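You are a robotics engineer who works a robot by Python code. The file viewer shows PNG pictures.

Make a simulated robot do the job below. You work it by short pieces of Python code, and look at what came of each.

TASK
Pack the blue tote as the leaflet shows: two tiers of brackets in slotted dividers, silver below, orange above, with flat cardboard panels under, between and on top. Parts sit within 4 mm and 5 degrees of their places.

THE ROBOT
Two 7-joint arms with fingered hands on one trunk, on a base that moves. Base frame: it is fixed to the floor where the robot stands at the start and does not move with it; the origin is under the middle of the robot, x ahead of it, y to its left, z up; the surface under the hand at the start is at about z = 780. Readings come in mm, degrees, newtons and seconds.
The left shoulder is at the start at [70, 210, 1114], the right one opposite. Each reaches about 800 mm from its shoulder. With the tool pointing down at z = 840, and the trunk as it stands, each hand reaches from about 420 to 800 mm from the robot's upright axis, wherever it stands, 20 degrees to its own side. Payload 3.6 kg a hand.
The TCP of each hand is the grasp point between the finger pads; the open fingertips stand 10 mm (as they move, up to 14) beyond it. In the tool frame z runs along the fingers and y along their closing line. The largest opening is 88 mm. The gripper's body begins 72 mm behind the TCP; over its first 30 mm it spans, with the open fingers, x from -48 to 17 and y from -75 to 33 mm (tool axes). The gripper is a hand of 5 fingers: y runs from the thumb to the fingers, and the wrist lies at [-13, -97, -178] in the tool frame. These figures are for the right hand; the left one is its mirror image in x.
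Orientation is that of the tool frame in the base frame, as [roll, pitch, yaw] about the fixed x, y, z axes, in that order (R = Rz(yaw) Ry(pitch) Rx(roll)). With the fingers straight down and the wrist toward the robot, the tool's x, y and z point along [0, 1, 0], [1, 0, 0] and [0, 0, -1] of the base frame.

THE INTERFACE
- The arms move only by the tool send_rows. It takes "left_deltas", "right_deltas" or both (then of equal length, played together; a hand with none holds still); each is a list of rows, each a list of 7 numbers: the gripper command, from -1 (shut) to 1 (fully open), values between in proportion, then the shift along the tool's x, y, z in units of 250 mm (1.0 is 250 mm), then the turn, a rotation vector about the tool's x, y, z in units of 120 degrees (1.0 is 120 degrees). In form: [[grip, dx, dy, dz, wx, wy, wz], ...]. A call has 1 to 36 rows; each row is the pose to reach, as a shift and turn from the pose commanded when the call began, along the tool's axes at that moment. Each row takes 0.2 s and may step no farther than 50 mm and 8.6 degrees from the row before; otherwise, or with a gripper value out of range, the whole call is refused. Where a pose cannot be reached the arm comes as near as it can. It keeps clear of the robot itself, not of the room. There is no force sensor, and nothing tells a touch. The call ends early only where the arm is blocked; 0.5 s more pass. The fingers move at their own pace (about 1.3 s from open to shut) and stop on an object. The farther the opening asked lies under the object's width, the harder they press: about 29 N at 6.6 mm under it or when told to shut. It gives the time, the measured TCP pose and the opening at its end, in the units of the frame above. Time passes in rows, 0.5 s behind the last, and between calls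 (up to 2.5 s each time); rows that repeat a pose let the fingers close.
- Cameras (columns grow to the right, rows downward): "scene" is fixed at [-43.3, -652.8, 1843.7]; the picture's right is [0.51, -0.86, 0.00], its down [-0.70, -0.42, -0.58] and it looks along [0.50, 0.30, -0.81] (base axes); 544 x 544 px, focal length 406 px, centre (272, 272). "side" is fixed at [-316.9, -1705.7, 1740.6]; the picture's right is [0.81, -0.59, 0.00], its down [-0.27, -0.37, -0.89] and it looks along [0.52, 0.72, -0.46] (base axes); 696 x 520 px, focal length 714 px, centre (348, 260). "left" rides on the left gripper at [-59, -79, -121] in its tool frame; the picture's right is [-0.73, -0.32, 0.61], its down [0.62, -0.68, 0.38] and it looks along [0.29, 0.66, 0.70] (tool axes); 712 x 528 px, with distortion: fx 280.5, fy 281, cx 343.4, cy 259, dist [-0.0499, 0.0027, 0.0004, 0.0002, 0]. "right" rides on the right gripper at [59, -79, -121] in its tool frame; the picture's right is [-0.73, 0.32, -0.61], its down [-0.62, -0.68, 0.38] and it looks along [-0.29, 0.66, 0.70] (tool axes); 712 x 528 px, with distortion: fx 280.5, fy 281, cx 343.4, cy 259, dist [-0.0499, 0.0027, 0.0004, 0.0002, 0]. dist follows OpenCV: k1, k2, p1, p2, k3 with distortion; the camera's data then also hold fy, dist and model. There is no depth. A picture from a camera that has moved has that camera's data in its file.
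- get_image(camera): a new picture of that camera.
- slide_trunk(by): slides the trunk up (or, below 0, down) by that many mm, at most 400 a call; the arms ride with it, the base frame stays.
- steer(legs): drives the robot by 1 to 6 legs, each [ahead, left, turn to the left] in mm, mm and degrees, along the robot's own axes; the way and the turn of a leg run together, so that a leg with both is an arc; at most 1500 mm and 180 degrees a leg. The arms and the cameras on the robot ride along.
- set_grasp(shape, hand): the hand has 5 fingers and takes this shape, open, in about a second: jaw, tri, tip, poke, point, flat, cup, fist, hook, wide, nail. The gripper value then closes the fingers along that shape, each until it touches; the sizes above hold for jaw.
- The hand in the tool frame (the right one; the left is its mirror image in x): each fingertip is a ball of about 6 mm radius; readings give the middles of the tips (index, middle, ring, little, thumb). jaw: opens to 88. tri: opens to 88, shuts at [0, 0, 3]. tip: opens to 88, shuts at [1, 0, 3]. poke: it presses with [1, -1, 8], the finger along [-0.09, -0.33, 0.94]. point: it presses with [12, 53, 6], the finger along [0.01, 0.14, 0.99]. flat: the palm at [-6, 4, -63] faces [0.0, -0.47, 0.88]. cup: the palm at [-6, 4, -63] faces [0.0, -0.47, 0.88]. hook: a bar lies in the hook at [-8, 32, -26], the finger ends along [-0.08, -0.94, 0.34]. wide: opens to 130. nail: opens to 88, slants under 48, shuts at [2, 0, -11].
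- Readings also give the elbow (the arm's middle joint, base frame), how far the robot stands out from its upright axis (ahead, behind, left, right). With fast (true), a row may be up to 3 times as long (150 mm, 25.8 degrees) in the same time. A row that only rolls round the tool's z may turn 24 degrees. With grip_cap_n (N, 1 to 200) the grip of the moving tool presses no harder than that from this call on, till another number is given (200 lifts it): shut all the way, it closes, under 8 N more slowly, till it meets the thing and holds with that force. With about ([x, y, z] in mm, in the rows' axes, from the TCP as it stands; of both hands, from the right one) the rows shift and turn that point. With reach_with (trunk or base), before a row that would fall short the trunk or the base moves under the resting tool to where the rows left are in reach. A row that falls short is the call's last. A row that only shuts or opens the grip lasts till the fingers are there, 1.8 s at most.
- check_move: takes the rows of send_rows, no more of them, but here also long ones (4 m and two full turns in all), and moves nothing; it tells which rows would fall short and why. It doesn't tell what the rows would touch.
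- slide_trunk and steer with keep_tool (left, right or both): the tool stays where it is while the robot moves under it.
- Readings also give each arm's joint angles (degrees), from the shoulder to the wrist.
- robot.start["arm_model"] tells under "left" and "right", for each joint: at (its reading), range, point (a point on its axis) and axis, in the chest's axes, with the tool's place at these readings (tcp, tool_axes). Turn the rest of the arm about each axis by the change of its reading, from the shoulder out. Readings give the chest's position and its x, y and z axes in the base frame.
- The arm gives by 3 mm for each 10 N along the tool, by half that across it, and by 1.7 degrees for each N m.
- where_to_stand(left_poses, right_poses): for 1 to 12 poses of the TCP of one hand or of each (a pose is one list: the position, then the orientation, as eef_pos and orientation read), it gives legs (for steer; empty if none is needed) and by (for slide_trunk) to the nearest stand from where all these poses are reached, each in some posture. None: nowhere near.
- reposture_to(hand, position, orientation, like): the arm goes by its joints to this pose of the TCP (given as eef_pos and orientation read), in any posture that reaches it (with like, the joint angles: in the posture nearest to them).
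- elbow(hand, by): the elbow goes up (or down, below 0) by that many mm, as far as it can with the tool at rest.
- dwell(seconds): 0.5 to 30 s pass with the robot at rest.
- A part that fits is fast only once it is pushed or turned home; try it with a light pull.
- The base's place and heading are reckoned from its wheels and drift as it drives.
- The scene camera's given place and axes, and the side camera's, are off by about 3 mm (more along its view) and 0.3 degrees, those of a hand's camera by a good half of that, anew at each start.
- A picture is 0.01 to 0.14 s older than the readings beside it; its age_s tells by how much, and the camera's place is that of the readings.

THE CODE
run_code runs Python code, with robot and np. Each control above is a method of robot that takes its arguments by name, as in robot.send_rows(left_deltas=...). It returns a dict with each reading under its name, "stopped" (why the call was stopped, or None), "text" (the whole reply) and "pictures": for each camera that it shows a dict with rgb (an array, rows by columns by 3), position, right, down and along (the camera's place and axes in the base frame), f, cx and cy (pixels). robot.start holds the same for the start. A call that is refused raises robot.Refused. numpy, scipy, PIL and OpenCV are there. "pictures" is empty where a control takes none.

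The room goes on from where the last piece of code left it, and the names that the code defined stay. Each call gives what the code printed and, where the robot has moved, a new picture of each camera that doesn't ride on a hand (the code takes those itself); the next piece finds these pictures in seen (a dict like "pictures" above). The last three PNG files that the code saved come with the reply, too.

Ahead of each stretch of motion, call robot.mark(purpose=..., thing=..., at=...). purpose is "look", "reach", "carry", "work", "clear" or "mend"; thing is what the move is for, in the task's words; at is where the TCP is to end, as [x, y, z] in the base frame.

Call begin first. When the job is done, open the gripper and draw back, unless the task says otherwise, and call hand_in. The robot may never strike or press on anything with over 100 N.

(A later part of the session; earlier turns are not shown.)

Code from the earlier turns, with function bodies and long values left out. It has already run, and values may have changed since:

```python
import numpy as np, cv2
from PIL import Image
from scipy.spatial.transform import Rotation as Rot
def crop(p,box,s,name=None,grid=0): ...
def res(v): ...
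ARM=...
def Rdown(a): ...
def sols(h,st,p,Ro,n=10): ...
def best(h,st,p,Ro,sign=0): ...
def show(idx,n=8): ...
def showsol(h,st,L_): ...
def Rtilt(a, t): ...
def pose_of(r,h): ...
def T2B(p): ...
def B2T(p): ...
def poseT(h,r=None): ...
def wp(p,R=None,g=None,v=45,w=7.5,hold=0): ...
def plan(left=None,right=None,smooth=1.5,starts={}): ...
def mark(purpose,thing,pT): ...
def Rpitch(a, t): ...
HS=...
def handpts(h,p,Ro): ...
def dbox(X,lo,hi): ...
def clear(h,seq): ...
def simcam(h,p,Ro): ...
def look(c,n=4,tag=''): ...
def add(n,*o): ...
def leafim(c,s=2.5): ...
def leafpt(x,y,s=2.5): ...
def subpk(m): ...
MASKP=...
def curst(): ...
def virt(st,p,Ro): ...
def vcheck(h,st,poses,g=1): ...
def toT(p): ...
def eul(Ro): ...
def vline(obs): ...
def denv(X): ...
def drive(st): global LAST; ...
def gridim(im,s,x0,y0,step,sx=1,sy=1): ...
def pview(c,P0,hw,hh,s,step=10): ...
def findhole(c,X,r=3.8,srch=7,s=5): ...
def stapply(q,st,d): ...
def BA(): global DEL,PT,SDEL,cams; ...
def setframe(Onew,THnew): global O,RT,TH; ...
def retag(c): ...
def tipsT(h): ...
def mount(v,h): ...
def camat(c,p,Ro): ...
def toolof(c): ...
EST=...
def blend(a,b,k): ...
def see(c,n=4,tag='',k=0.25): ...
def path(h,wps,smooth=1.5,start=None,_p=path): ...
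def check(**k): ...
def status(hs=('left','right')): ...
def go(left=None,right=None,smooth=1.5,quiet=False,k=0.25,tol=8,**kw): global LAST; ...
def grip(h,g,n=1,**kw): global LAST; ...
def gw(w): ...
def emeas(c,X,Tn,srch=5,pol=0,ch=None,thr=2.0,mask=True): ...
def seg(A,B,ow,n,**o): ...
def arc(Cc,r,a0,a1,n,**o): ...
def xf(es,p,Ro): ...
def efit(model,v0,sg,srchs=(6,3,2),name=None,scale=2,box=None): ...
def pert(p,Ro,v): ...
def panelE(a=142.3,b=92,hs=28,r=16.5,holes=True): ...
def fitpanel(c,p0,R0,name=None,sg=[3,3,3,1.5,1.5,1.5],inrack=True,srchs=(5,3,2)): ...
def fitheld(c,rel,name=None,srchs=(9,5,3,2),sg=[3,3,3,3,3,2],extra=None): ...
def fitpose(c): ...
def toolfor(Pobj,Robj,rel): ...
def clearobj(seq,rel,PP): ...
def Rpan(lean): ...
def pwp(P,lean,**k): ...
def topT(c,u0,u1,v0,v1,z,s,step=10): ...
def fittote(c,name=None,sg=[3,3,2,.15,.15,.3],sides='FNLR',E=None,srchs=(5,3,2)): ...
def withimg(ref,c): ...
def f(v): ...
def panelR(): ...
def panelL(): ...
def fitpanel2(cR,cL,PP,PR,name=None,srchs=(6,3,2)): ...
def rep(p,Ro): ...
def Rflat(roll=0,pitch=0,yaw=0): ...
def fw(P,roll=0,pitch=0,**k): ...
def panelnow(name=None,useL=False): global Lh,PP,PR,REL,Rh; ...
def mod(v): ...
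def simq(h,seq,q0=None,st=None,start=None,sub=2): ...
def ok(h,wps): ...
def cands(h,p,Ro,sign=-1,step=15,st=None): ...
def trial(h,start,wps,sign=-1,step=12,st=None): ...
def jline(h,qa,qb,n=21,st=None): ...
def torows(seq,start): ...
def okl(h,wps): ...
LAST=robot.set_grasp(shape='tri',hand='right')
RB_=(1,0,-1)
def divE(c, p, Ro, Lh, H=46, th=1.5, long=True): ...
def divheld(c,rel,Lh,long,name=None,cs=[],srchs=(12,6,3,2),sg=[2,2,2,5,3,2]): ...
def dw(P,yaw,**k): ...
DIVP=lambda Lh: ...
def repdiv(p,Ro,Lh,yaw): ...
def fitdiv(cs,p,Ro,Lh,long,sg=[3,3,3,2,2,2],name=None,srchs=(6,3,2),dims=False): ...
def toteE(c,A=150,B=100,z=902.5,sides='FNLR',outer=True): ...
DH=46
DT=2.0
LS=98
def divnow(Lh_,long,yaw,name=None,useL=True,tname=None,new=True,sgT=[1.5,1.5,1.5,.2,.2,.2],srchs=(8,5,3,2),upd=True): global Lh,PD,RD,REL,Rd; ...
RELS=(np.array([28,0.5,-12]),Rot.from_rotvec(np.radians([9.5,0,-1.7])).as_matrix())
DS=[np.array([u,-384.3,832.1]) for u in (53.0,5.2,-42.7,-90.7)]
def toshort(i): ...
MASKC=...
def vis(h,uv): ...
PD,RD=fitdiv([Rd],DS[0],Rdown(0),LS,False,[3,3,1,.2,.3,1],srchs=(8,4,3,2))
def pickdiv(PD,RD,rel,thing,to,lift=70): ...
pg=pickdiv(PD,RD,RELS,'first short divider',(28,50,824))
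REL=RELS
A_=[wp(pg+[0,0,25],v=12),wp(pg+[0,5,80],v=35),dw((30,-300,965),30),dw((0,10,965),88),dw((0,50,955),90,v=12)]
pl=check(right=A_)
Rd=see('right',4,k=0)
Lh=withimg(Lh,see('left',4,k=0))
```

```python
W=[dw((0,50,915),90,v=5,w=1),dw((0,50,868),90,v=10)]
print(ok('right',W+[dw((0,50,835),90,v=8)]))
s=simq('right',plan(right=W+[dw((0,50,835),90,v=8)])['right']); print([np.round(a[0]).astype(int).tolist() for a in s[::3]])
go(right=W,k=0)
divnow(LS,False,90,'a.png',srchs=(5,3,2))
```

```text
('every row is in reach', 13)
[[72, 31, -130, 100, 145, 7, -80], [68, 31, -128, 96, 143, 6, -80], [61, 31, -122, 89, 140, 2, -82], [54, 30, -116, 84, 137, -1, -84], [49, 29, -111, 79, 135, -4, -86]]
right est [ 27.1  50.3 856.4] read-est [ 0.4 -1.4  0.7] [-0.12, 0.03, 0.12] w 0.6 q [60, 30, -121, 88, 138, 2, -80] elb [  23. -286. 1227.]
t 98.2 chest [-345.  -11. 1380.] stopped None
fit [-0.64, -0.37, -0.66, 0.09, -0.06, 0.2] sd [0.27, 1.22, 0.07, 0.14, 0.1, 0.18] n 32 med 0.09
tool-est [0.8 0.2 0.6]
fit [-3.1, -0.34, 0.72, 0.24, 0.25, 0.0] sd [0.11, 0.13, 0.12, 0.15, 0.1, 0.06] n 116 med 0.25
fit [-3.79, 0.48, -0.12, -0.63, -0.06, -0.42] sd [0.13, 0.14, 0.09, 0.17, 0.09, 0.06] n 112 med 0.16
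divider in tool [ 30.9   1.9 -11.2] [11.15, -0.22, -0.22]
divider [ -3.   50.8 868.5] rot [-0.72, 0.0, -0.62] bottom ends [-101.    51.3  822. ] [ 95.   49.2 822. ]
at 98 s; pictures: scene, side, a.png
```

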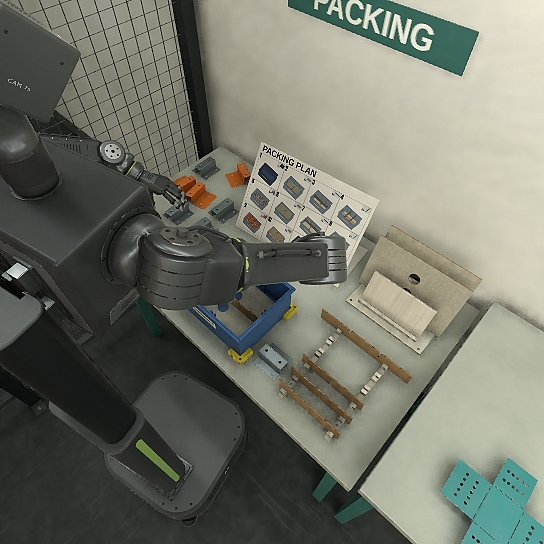

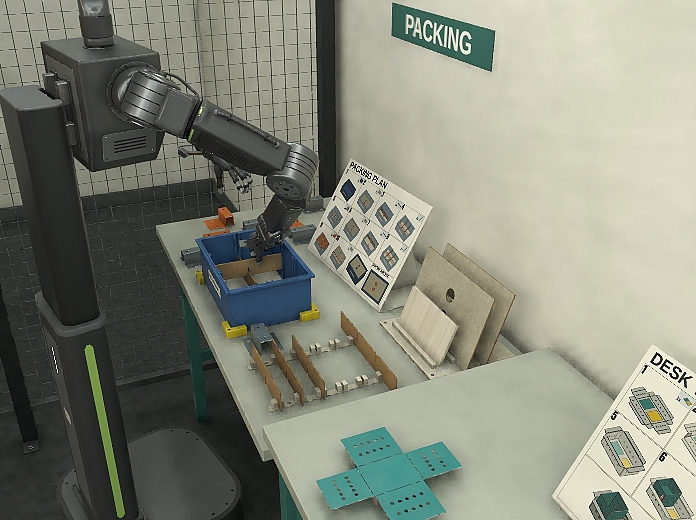

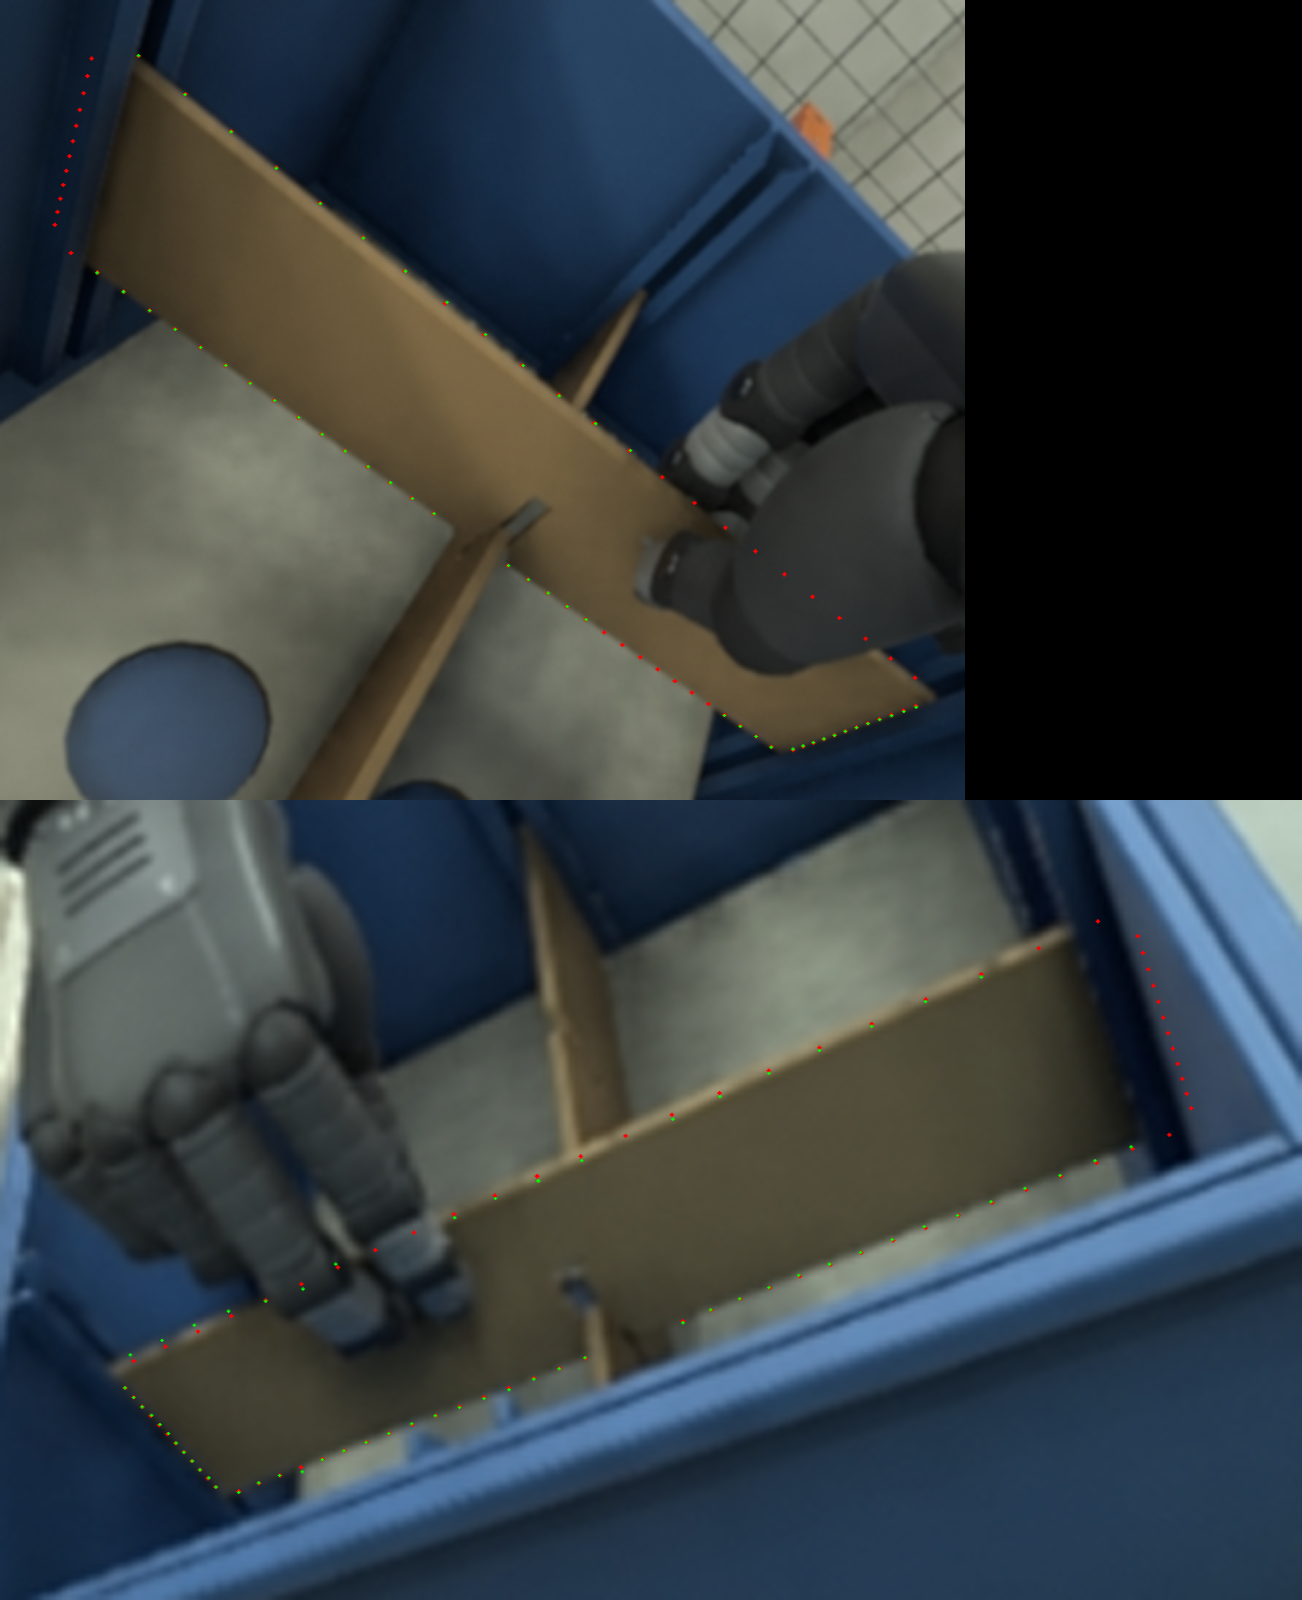

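```python
REL=(np.array([27.1,1.7,-11.3]),Rot.from_rotvec(np.radians([10.8,-.15,-.5])).as_matrix())
RELS_USED=REL
p0,R0=EST['right']
go(right=[wp(p0+[-.4,-.4,-24],R0,v=10),wp(p0+[-.6,-.5,-33.7],v=5)],k=0)
def divE(c,p,Ro,Lh,H=46,th=1.5,long=True):
    cp=Ro.T@(c['position']-p); s=np.sign(cp[1]) or -1; o=dict(pol=-1,ch=RB_,thr=2.0); E=[]
    yt=-s*th if cp[2]<0 else s*th
    intote=(p[2]<930 and abs(p[1])<160)
    m=12 if intote else 4
    spans=[(-Lh+m,-58),(-42,42),(58,Lh-m)] if long else [(-Lh+m,0),(0,Lh-m)]
    for a,b in spans: E.append(seg((a,yt,0),(b,yt,0),(0,-s,-1),12,**o))
    for a,b in ([(-Lh+m,0),(0,Lh-m)] if long else [(-Lh+m,-10),(10,Lh-m)]): E.append(seg((a,s*th,H),(b,s*th,H),(0,0,1),16,**o))
    if not intote:
        for e in (-1,1):
            ye=s*th if cp[0]*e<Lh else -s*th
            E.append(seg((e*Lh,ye,3),(e*Lh,ye,H-4),(e,0,0),12,**o))
    return E
divnow(LS,False,90,'a.png',srchs=(4,3,2),upd=False)
print(DS,RELS,DH,DT)
```

```text
right est [ 27.2  50.  823.2] read-est [-0.9 -3.5  2. ] [-0.03, -0.03, 0.32] w 0.7 q [50, 29, -112, 80, 133, -4, -83] elb [  -3. -283. 1191.]
t 99.6 chest [-345.  -11. 1380.] stopped None
fit [0.0, -0.09, -0.95, -0.03, -0.0, 0.0] sd [1.5, 1.5, 0.57, 0.2, 0.07, 0.2] n 16 med 0.11
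tool-est [-0.   0.1  1. ]
fit [-0.01, -1.49, 1.61, 0.97, 0.15, -0.2] sd [3.0, 0.12, 0.11, 0.13, 0.11, 0.09] n 56 med 0.11
fit [-0.0, -2.94, 2.89, 1.28, 0.42, 0.08] sd [3.0, 0.12, 0.08, 0.14, 0.08, 0.06] n 77 med 0.07
divider in tool [ 27.1  -0.7 -14.7] [9.52, 0.29, -0.55]
divider [  0.2  47.2 838.6] rot [0.95, 0.46, -0.25] bottom ends [-98.2  48.4 792.9] [ 97.8  47.6 791.4]
[array([  53. , -384.3,  832.1]), array([   5.2, -384.3,  832.1]), array([ -42.7, -384.3,  832.1]), array([ -90.7, -384.3,  832.1])] (array([ 28. ,   0.5, -12. ]), array([[ 1. ,  0. , -0. ],
       [-0. ,  1. , -0.2],
       [-0. ,  0.2,  1. ]])) 46 2.0
at 100 s; pictures: scene, side, a.png
```

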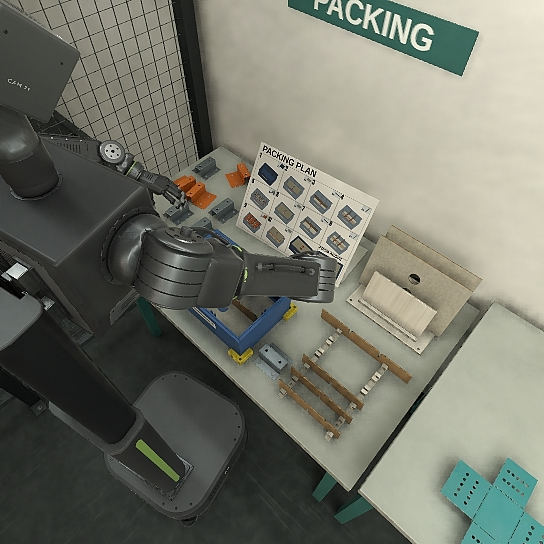

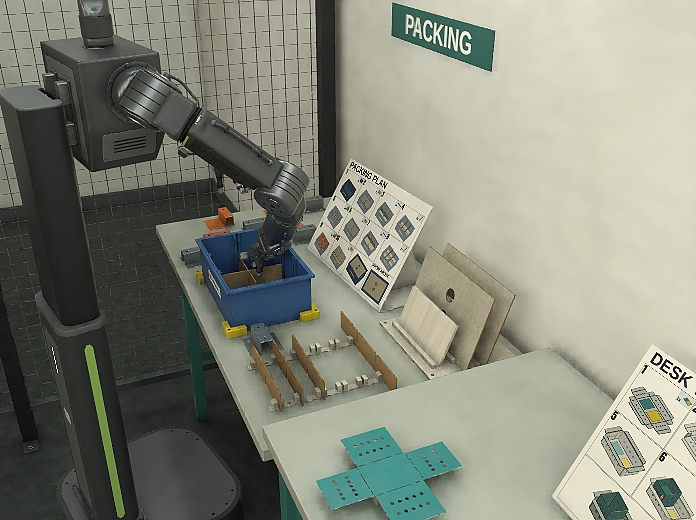

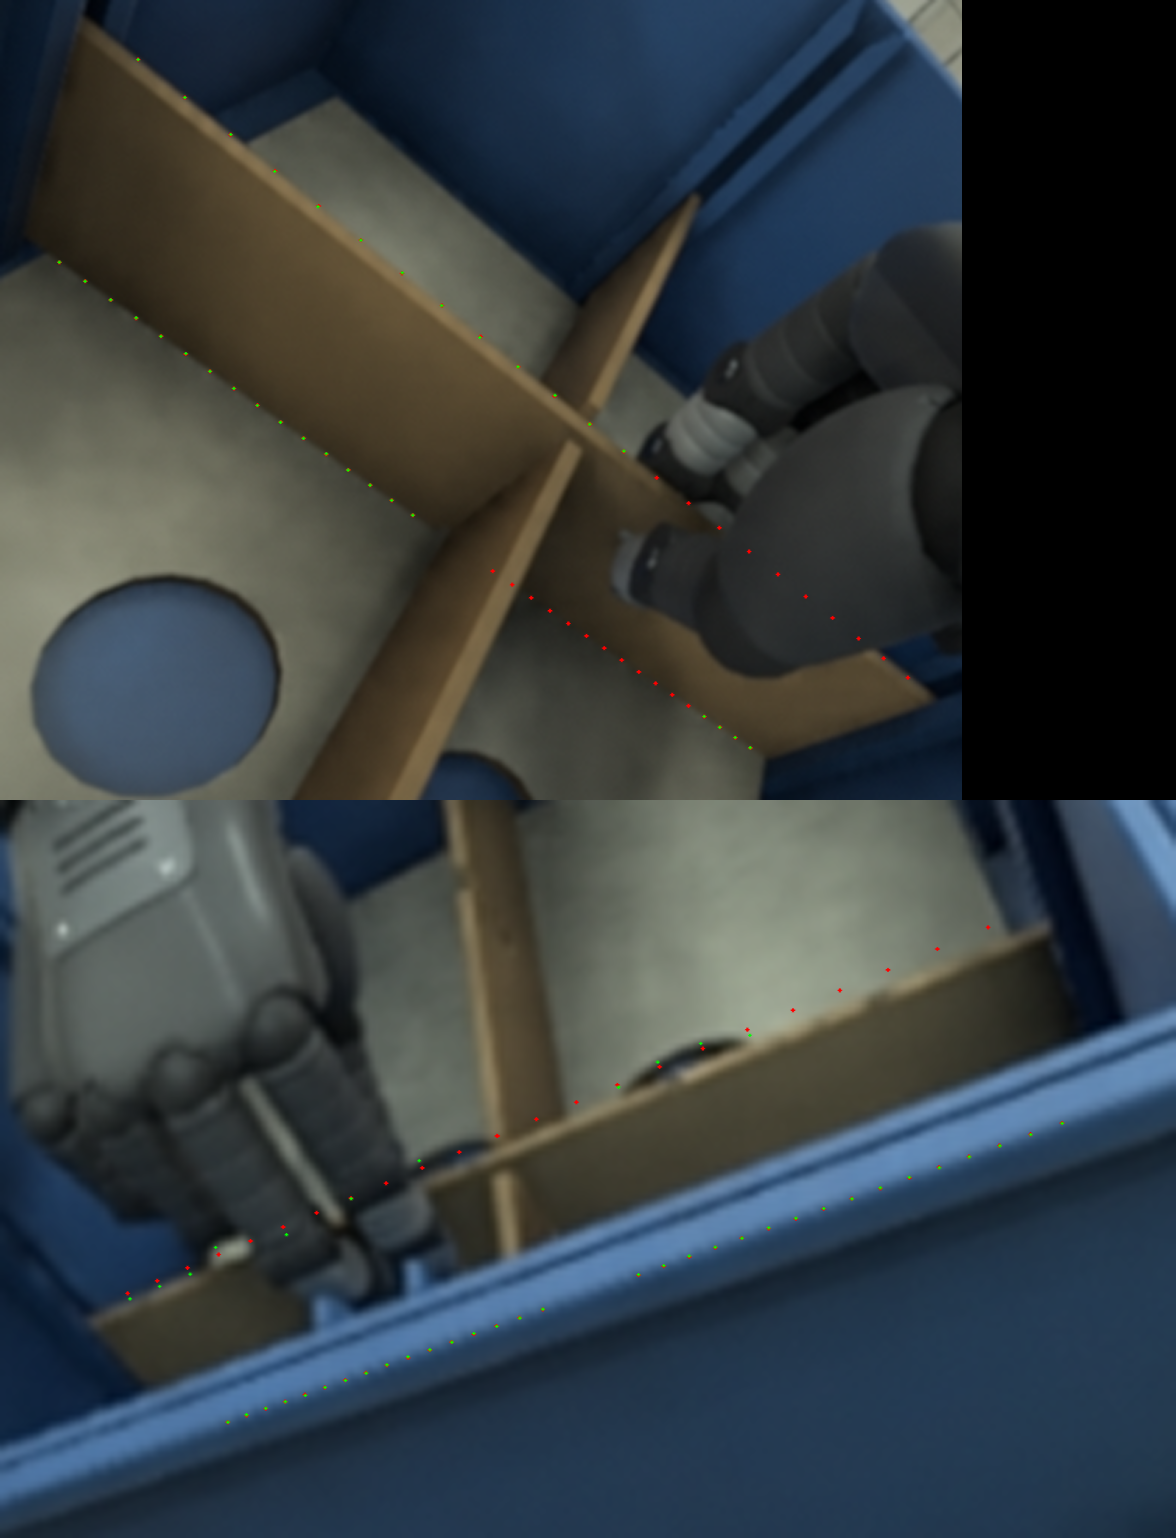

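```python
REL=RELS_USED
p0,R0=EST['right']; pg,Rg=toshort(1)
W1=[wp(p0,R0,g=gw(24),hold=2),wp(p0+[0,0,25],v=14),wp(p0+[0,0,110],v=35)]
W2=[wp([20,-120,965],Rpitch(55,5),v=45),wp(pg+[0,20,110],Rg,v=45),wp(pg+[0,0,55],Rg,v=25)]
print(ok('right',W1+W2)); pl=plan(right=W1+W2)['right']; print(clear('right',pl))
s=simq('right',pl); print([np.round(a[0]).astype(int).tolist() for a in s[::3]], max(a[2] for a in s))
```

```text
('every row is in reach', 23)
{'leaf': (181, 0, 6), 'table': (24, 0, 0), 'fence': (543, 0, 4), 'wall': (413, 5, 14), 'tote': (22, 0, 10), 'div': (26, 22, 0), 'tab2': (135, 22, 6)}
[[49, 29, -111, 79, 133, -4, -84], [53, 30, -115, 83, 134, -1, -81], [76, 31, -134, 102, 143, 9, -75], [85, 45, -146, 120, 151, 26, -75], [84, 68, -147, 128, 153, 33, -81], [76, 85, -145, 125, 139, 37, -65], [73, 93, -147, 117, 133, 42, -44], [62, 80, -147, 103, 128, 51, -23]] 0.1503143491903988
at 100 s; pictures: scene, side
```

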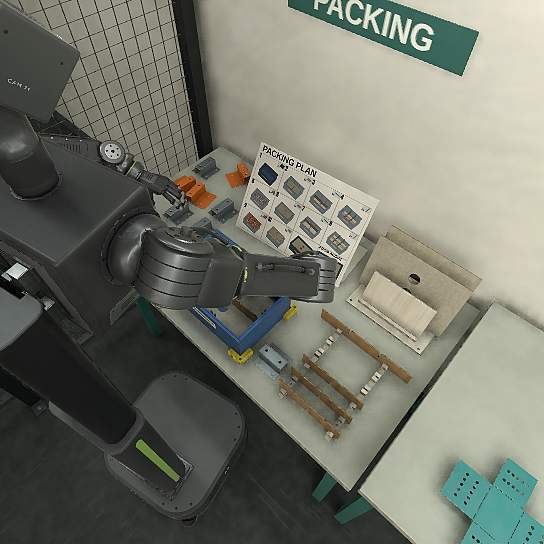

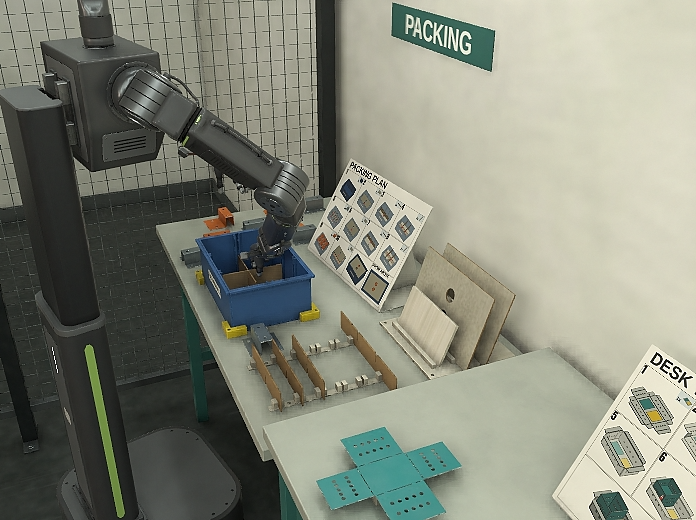

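```python
mark('clear','short divider',p0+[0,0,110])
go(right=W1,k=0,quiet=True)
Rq=see('right',2,k=0)
mark('reach','short divider',pg)
go(right=W2)
Rd=see('right',4); PD,RD=fitdiv([Rd],DS[1],Rdown(0),LS,False,sg=[3,3,.7,.7,.7,1.5],name='a.png'); repdiv(PD,RD,LS,0)
Image.fromarray(Rq['rgb']).save('b.png')
```

```text
right est [   5.9 -412.3  875.1] read-est [ 4.5 -1.4 -1.5] [-0.15, -0.2, 0.59] w 25.9 q [43, 82, -126, 101, 127, 48, -25] elb [-137. -489. 1318.]
t 107.4 chest [-346.  -13. 1377.] stopped None
fit [-2.78, 0.21, 0.49, 0.11, -0.64, -0.17] sd [0.13, 0.34, 0.2, 0.25, 0.12, 0.15] n 68 med 0.09
fit [-2.76, 0.38, 0.84, -0.02, -0.08, -0.22] sd [0.11, 0.3, 0.18, 0.22, 0.11, 0.13] n 68 med 0.06
divider [   2.4 -383.9  832.9] rot [-0.02, -0.08, -0.22] bottom ends [   2.9 -285.9  786.4] [   2.1 -481.9  786.5]
at 107 s; pictures: scene, side, a.png, b.png
```

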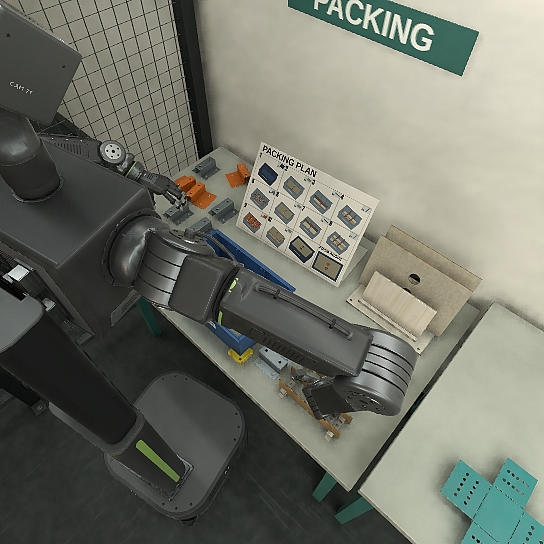

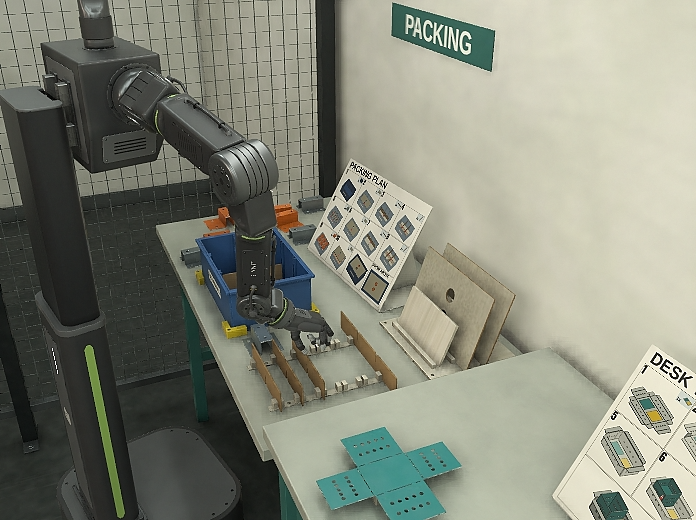

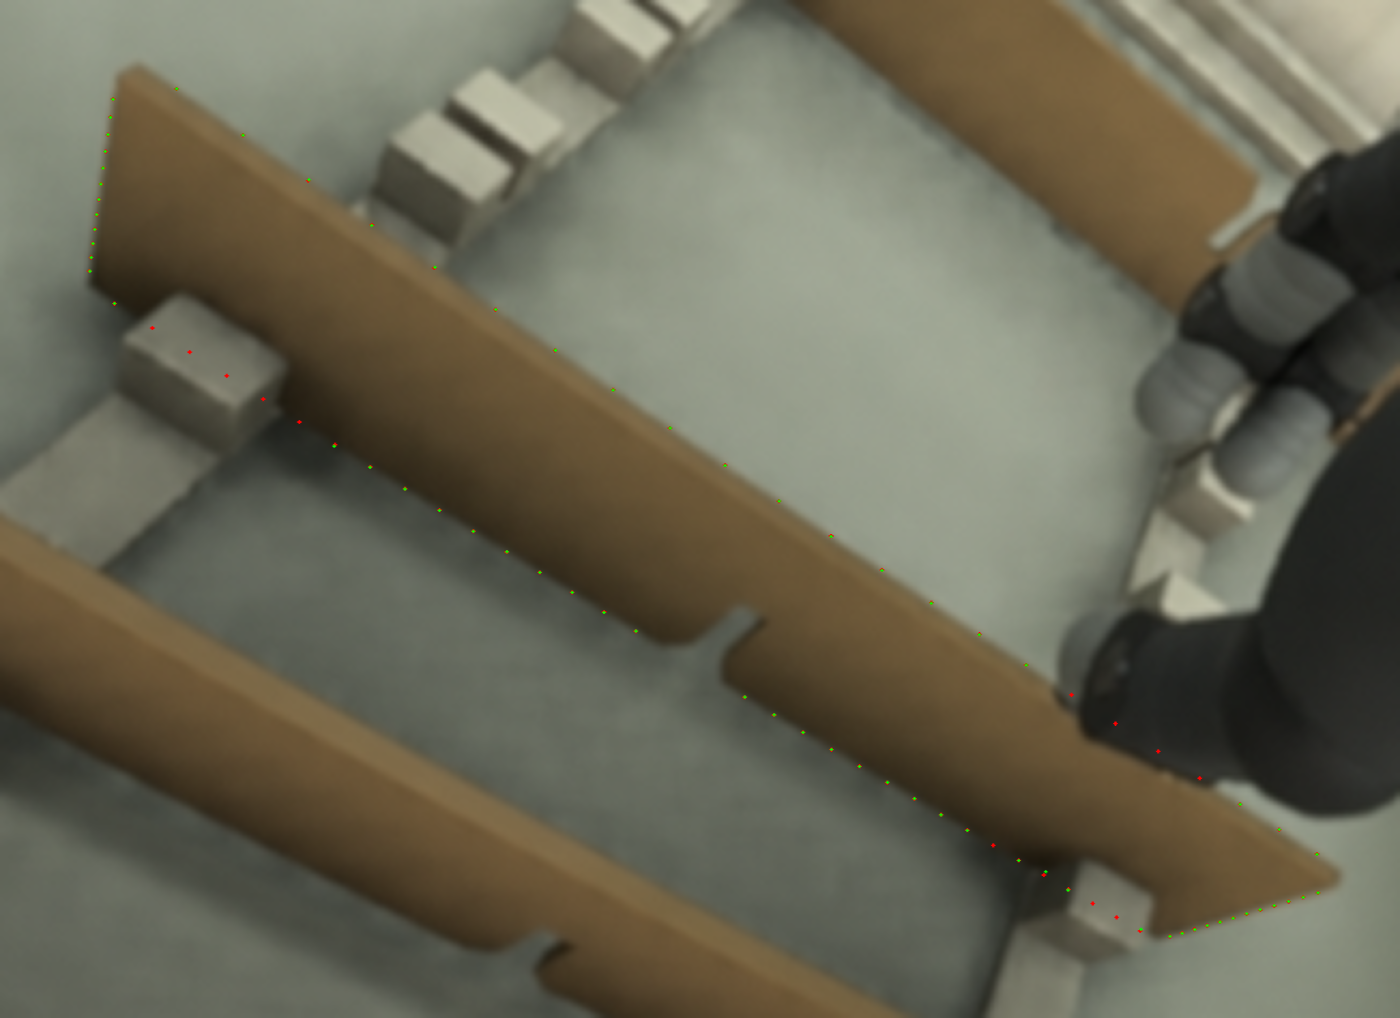

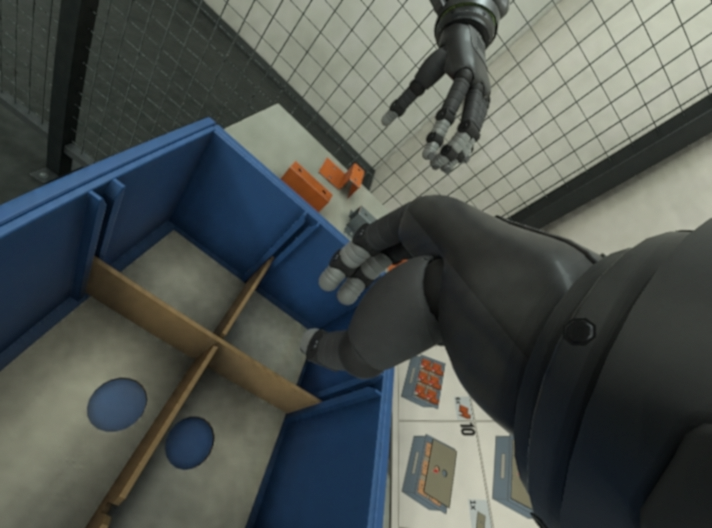

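```python
pg,Rg=toolfor(PD,RD,RELS)
REL=RELS_USED
Wc=[wp(pg+[0,0,25],Rg,v=12),wp(pg+[0,0,80],v=30),wp([25,-260,975],Rpitch(40,8),v=40),dw((0,-52,975),90,v=35),dw((0,-50,957),90,v=10)]
Wd=[dw((0,-50,835),90,v=10)]
pl=plan(right=Wc+Wd,starts={'right':(pg,Rg)})['right']; print(len(pl),clear('right',pl)); print(clearobj(pl[3:-14],REL,DIVP(LS)))
s=simq('right',pl); print([np.round(a[0]).astype(int).tolist() for a in s[::3]], max(a[2] for a in s))
print(okl('right',[wp(pg,Rg)]+Wc+Wd))
```

```text
32 {'leaf': (190, 31, 6), 'table': (24, 31, 0), 'fence': (643, 18, 4), 'wall': (410, 10, 6), 'tote': (4, 31, 15), 'div': (-7, 0, 0), 'tab2': (121, 0, 8)}
{'leaf': (202, 14), 'table': (63, 0), 'fence': (701, 14), 'wall': (402, 13), 'tote': (16, 14), 'div': (12, 0), 'tab2': (97, 0)}
[[38, 71, -128, 90, 127, 52, -17], [44, 83, -127, 103, 127, 48, -26], [51, 92, -123, 115, 124, 35, -43], [54, 93, -115, 123, 135, 18, -69], [64, 82, -120, 123, 164, 9, -107], [80, 60, -134, 117, 164, 3, -107], [76, 52, -131, 110, 163, -1, -108], [68, 51, -125, 105, 162, -3, -110], [60, 49, -119, 99, 161, -5, -112], [53, 47, -114, 92, 160, -8, -115], [47, 44, -109, 85, 160, -11, -118]] 0.29585807220933524
every row is in reach
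at 107 s; pictures: scene, side
```

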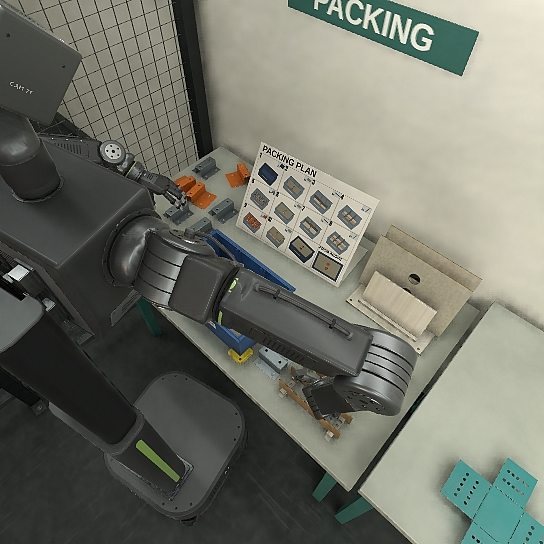

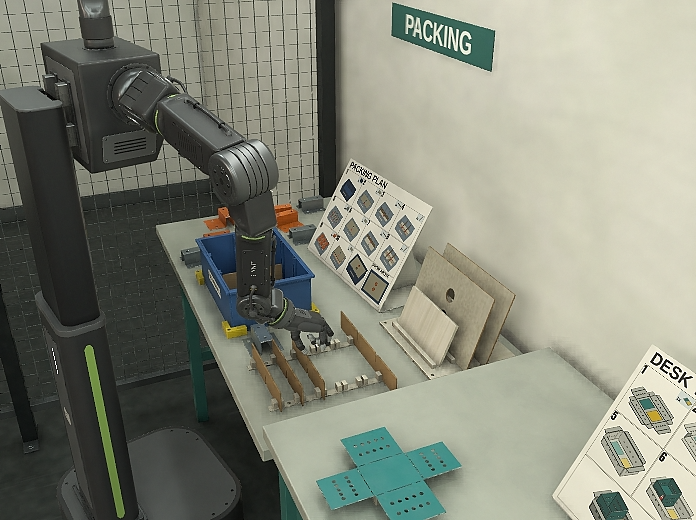

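```python
print(HS)
t,Rt=toolfor((0,-50,835.3),Rdown(90),REL); X,r=handpts('right',t,Rt); print(np.c_[X,r,denv(X)['tote']-r][[9,10,11,12,13,14,15,16,17]] if len(X)>17 else np.c_[X,r,denv(X)['tote']-r])
print(ARM['right']['rng'])
Lh=withimg(Lh,see('left',4,k=0))
c=Lh; im=crop(c,(280,0,560,260),4)
X,r=handpts('right',*EST['right'])
Image.fromarray(seen['side']['rgb']).crop((200,240,360,380)).resize((1280,1120),Image.BICUBIC).save('a.png')
```

```text
[[   0.  -50.    1.    7.]
 [   0.  -45.  -25.   10.]
 [   0.  -35.  -60.   13.]
 [   5.   49.    2.    7.]
 [  -9.   50.    3.    7.]
 [ -23.   50.    0.    7.]
 [ -36.   48.  -16.    7.]
 [   8.   45.  -30.   10.]
 [ -38.   42.  -35.   10.]
 [   8.   20.  -62.   14.]
 [ -36.   20.  -62.   14.]
 [ -13.  -10.  -85.   22.]
 [ -13.  -48. -113.   34.]
 [ -13.  -70. -143.   35.]
 [ -13.  -97. -178.   48.]
 [  59.  -79. -121.   20.]]
[[  26.6  -98.7  813.4    7.    44.3]
 [  26.7  -98.7  839.9   10.    41.3]
 [  26.9  -95.4  876.2   13.    41.6]
 [  22.5   -1.2  831.     7.    70.5]
 [  36.5   -0.2  830.2    7.    56.5]
 [  50.5   -0.9  833.1    7.    42.5]
 [  63.5   -5.9  848.4    7.    29.5]
 [  19.5  -11.1  861.7   10.    70.5]
 [  65.5  -15.4  865.9   10.    24.5]
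 [  19.4  -41.7  888.5   14.    66.6]
 [  63.4  -42.1  888.3   14.    22.6]
 [  40.1  -75.6  905.4   22.    37.9]
 [  39.8 -118.2  925.7   34.     4.5]
 [  39.7 -145.4  951.1   35.    12.3]
 [  39.5 -178.5  980.4   48.    30.4]
 [ -32.4 -149.6  928.    20.     4. ]]
[[ -66.  170.]
 [ -23.  147.]
 [-147.  147.]
 [   2.  144.]
 [-164.  164.]
 [ -81.   81.]
 [-172.  172.]]
at 107 s; pictures: a.png
```

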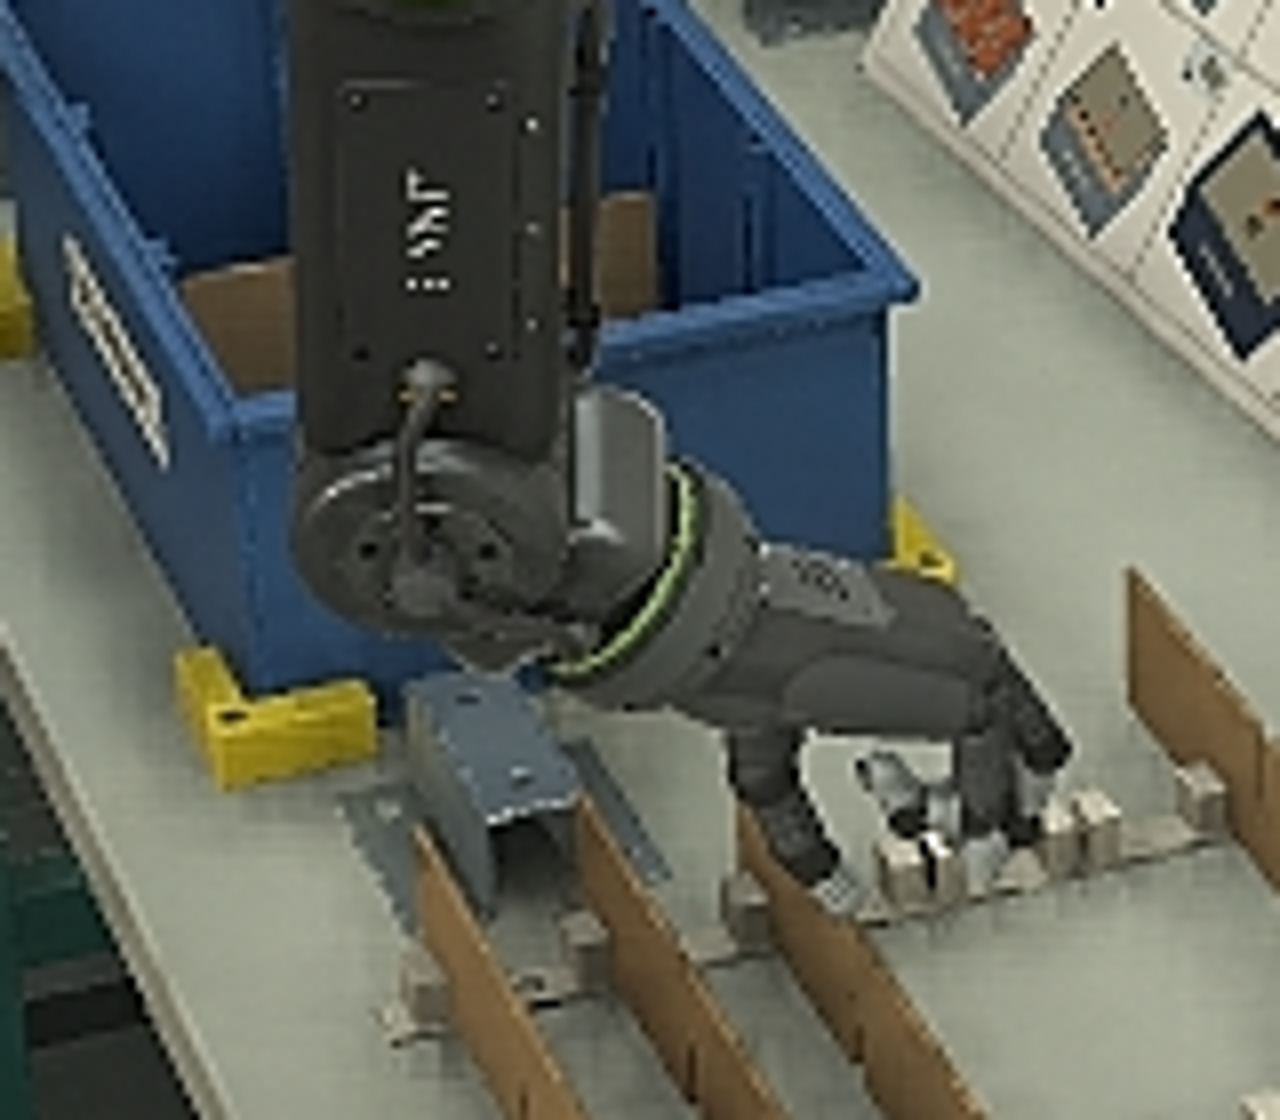

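```python
rel=(RELS[0]+[0,0,1.5],RELS[1]); REL=(RELS_USED[0]+[0,0,1.5],RELS_USED[1])
pg=pickdiv(PD,RD,rel,'short divider',toolfor((0,-50,835),Rdown(90),REL)[0]); Rg=EST['right'][1]
Wc=[wp(pg+[0,0,25],Rg,v=12),wp(pg+[0,0,80],v=30),wp([25,-260,975],Rpitch(40,8),v=40),dw((0,-52,975),90,v=35),dw((0,-50,957),90,v=10)]
go(right=Wc)
divnow(LS,False,90,'a.png',tname='b.png',sgT=[3,3,2,.2,.2,.3])
```

```text
right est [   2.8 -411.9  822.4] read-est [ 1.5 -3.1  1.8] [0.17, -0.23, 0.31] w 25.9 q [32, 72, -120, 89, 125, 50, -18] elb [-126. -466. 1272.]
t 109.2 chest [-346.  -12. 1379.] stopped None
right est [   2.8 -411.9  822.4] read-est [ 1.5 -3.   1.8] [0.18, -0.13, 0.31] w 0.0 q [32, 72, -120, 89, 125, 50, -18] elb [-126. -466. 1272.]
t 111.4 chest [-346.  -12. 1379.] stopped None
[[6.6, 4.8, 3.2], [-7.4, 4.7, 3.3], [-20.5, -6.0, -50.9], [-30.1, -7.3, -56.4], [-0.5, -3.9, 0.7]]
right est [ 27.1 -50.1 947. ] read-est [-0.5 -1.2  1.8] [0.0, 0.2, 0.28] w 0.0 q [77, 52, -132, 111, 162, -1, -107] elb [   6. -385. 1313.]
t 115.9 chest [-344.  -11. 1379.] stopped None
fit [-0.21, -0.53, -1.1, -0.1, -0.01, 0.07] sd [0.12, 0.09, 0.08, 0.04, 0.11, 0.05] n 44 med 0.05
tool-est [0.2 0.4 1. ]
fit [-3.02, -0.25, -1.11, 0.35, -0.67, -1.49] sd [0.15, 0.11, 0.11, 0.14, 0.11, 0.08] n 144 med 0.34
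fit [-3.3, -0.21, -1.28, 0.49, -0.89, -1.69] sd [0.12, 0.12, 0.1, 0.15, 0.09, 0.07] n 141 med 0.37
divider in tool [30.4  1.2 -8.6] [10.3, -1.2, 1.1]
divider [ -3.2 -50.1 957.2] rot [0.59, -0.82, -1.69] bottom ends [-100.5  -46.8  909.3] [ 95.4 -52.5 912.1]
at 116 s; pictures: scene, side, b.png, a.png
```

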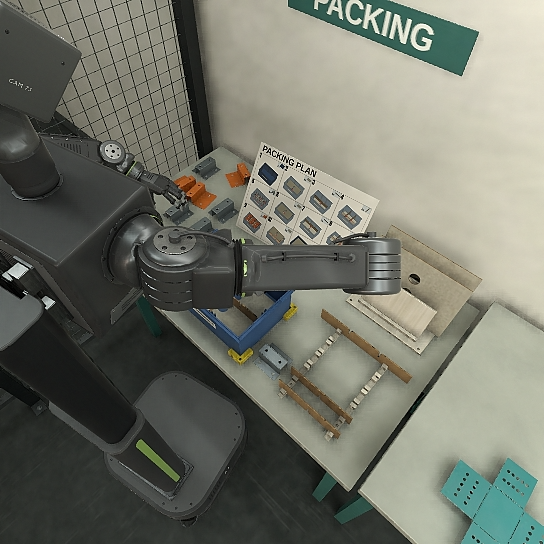

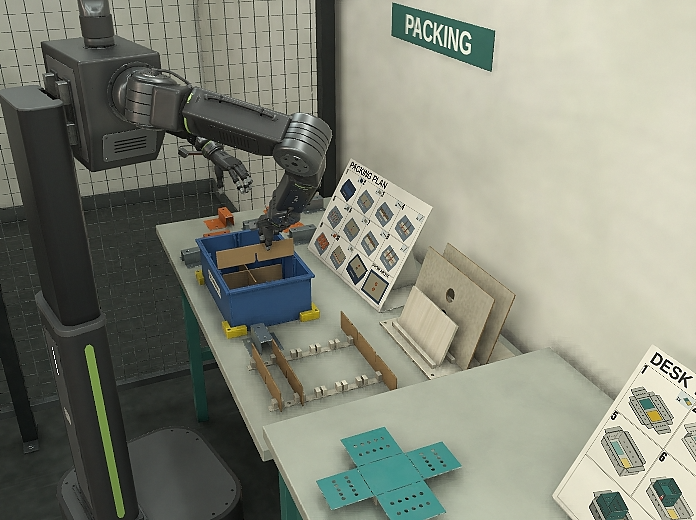

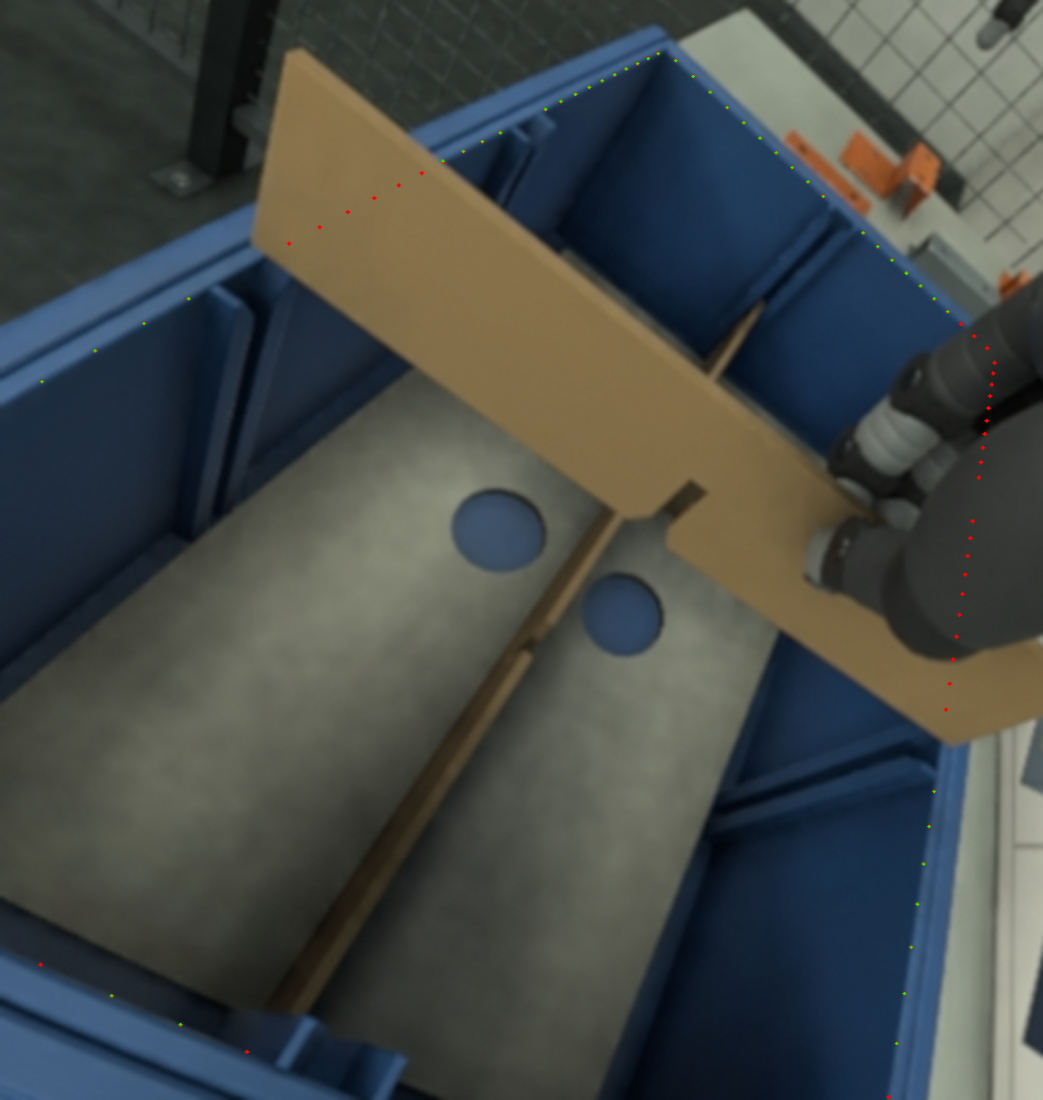

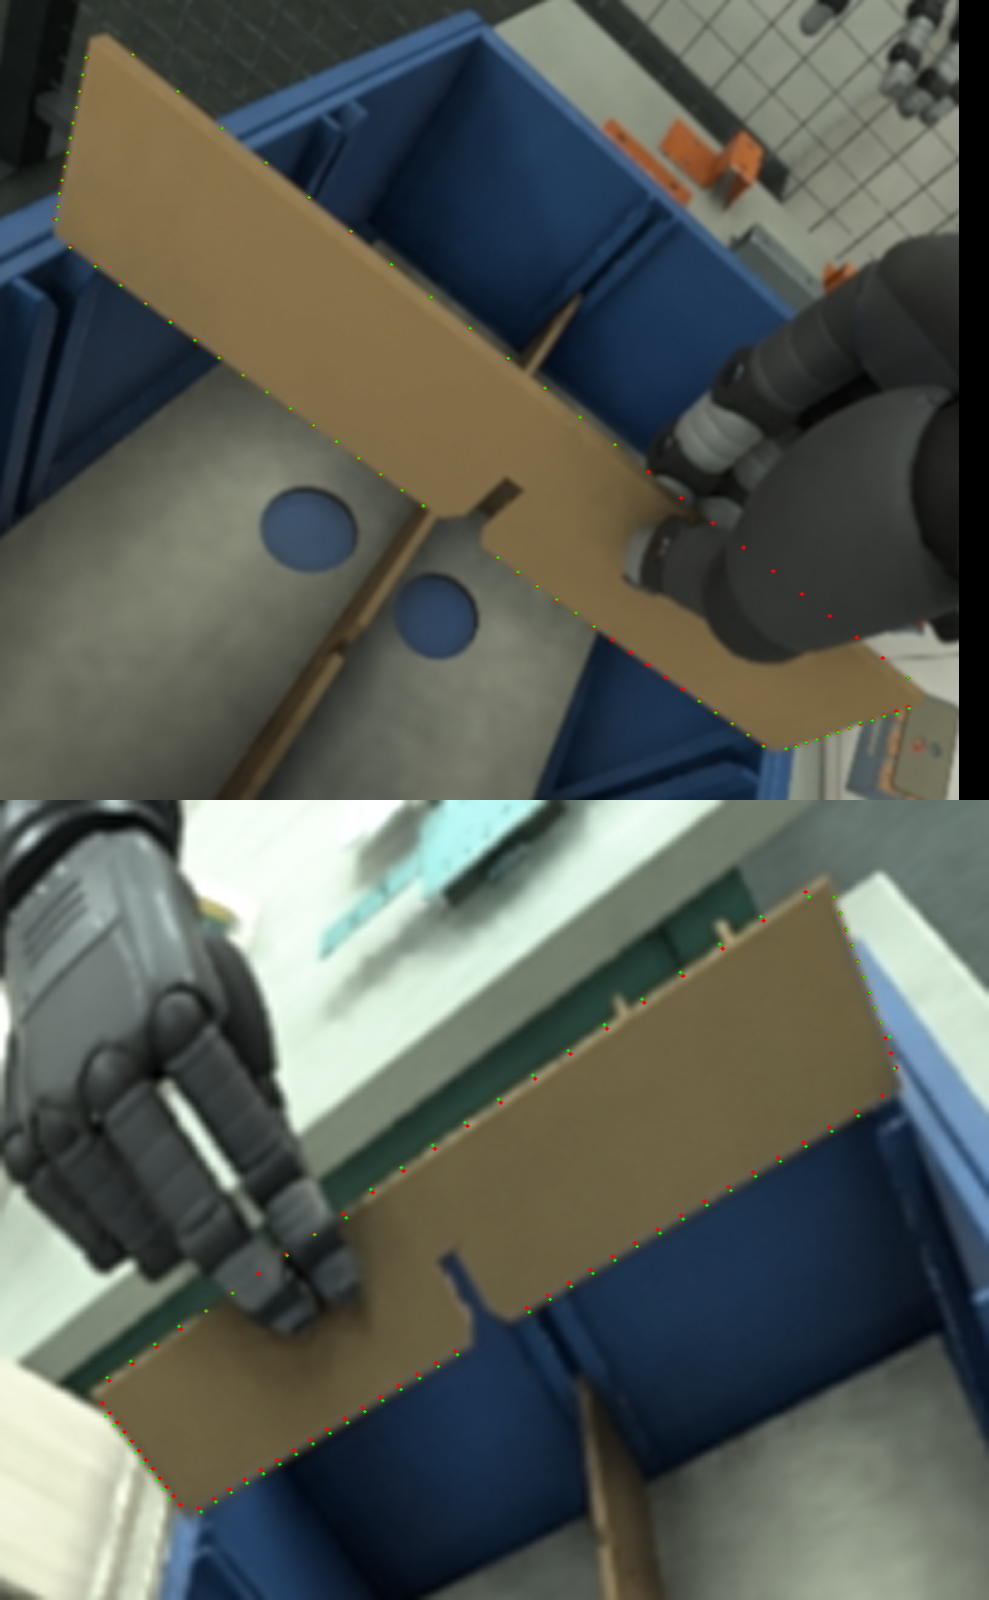

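```python
RELk=REL
W=[dw((0,-50,953),90,v=2,w=1.2),dw((0,-50,930),90,v=7),dw((0,-50,895),90,v=10)]
print(ok('right',W+[dw((0,-50,835),90,v=8)]))
go(right=W,k=0)
divnow(LS,False,90,'a.png',srchs=(5,3,2))
Image.fromarray(Rd['rgb']).save('b.png')
```

```text
('every row is in reach', 19)
right est [ 30.2 -49.  885.8] read-est [-0.5 -2.6 -2.2] [-0.11, -0.09, 0.1] w 0.0 q [58, 49, -116, 97, 140, -9, -93] elb [ -10. -372. 1252.]
t 118.8 chest [-345.  -11. 1380.] stopped None
fit [-0.53, -0.01, 2.49, 0.11, 0.05, 0.17] sd [0.16, 0.05, 0.05, 0.03, 0.09, 0.05] n 51 med 0.03
tool-est [ 0.4 -0.1 -2.4]
fit [-0.01, 0.05, -0.11, 0.11, 0.06, 0.1] sd [3.0, 0.13, 0.09, 0.16, 0.09, 0.09] n 92 med 0.15
fit [-0.01, 0.31, -0.25, -0.35, -0.44, -0.21] sd [3.0, 0.17, 0.16, 0.15, 0.14, 0.11] n 79 med 0.19
divider in tool [30.4  1.5 -8.3] [10.65, -1.65, 1.27]
divider [  0.4 -49.7 892.4] rot [-0.46, -0.49, -0.38] bottom ends [-97.2 -49.4 845. ] [ 98.8 -50.7 846.7]
at 119 s; pictures: scene, side, a.png, b.png
```

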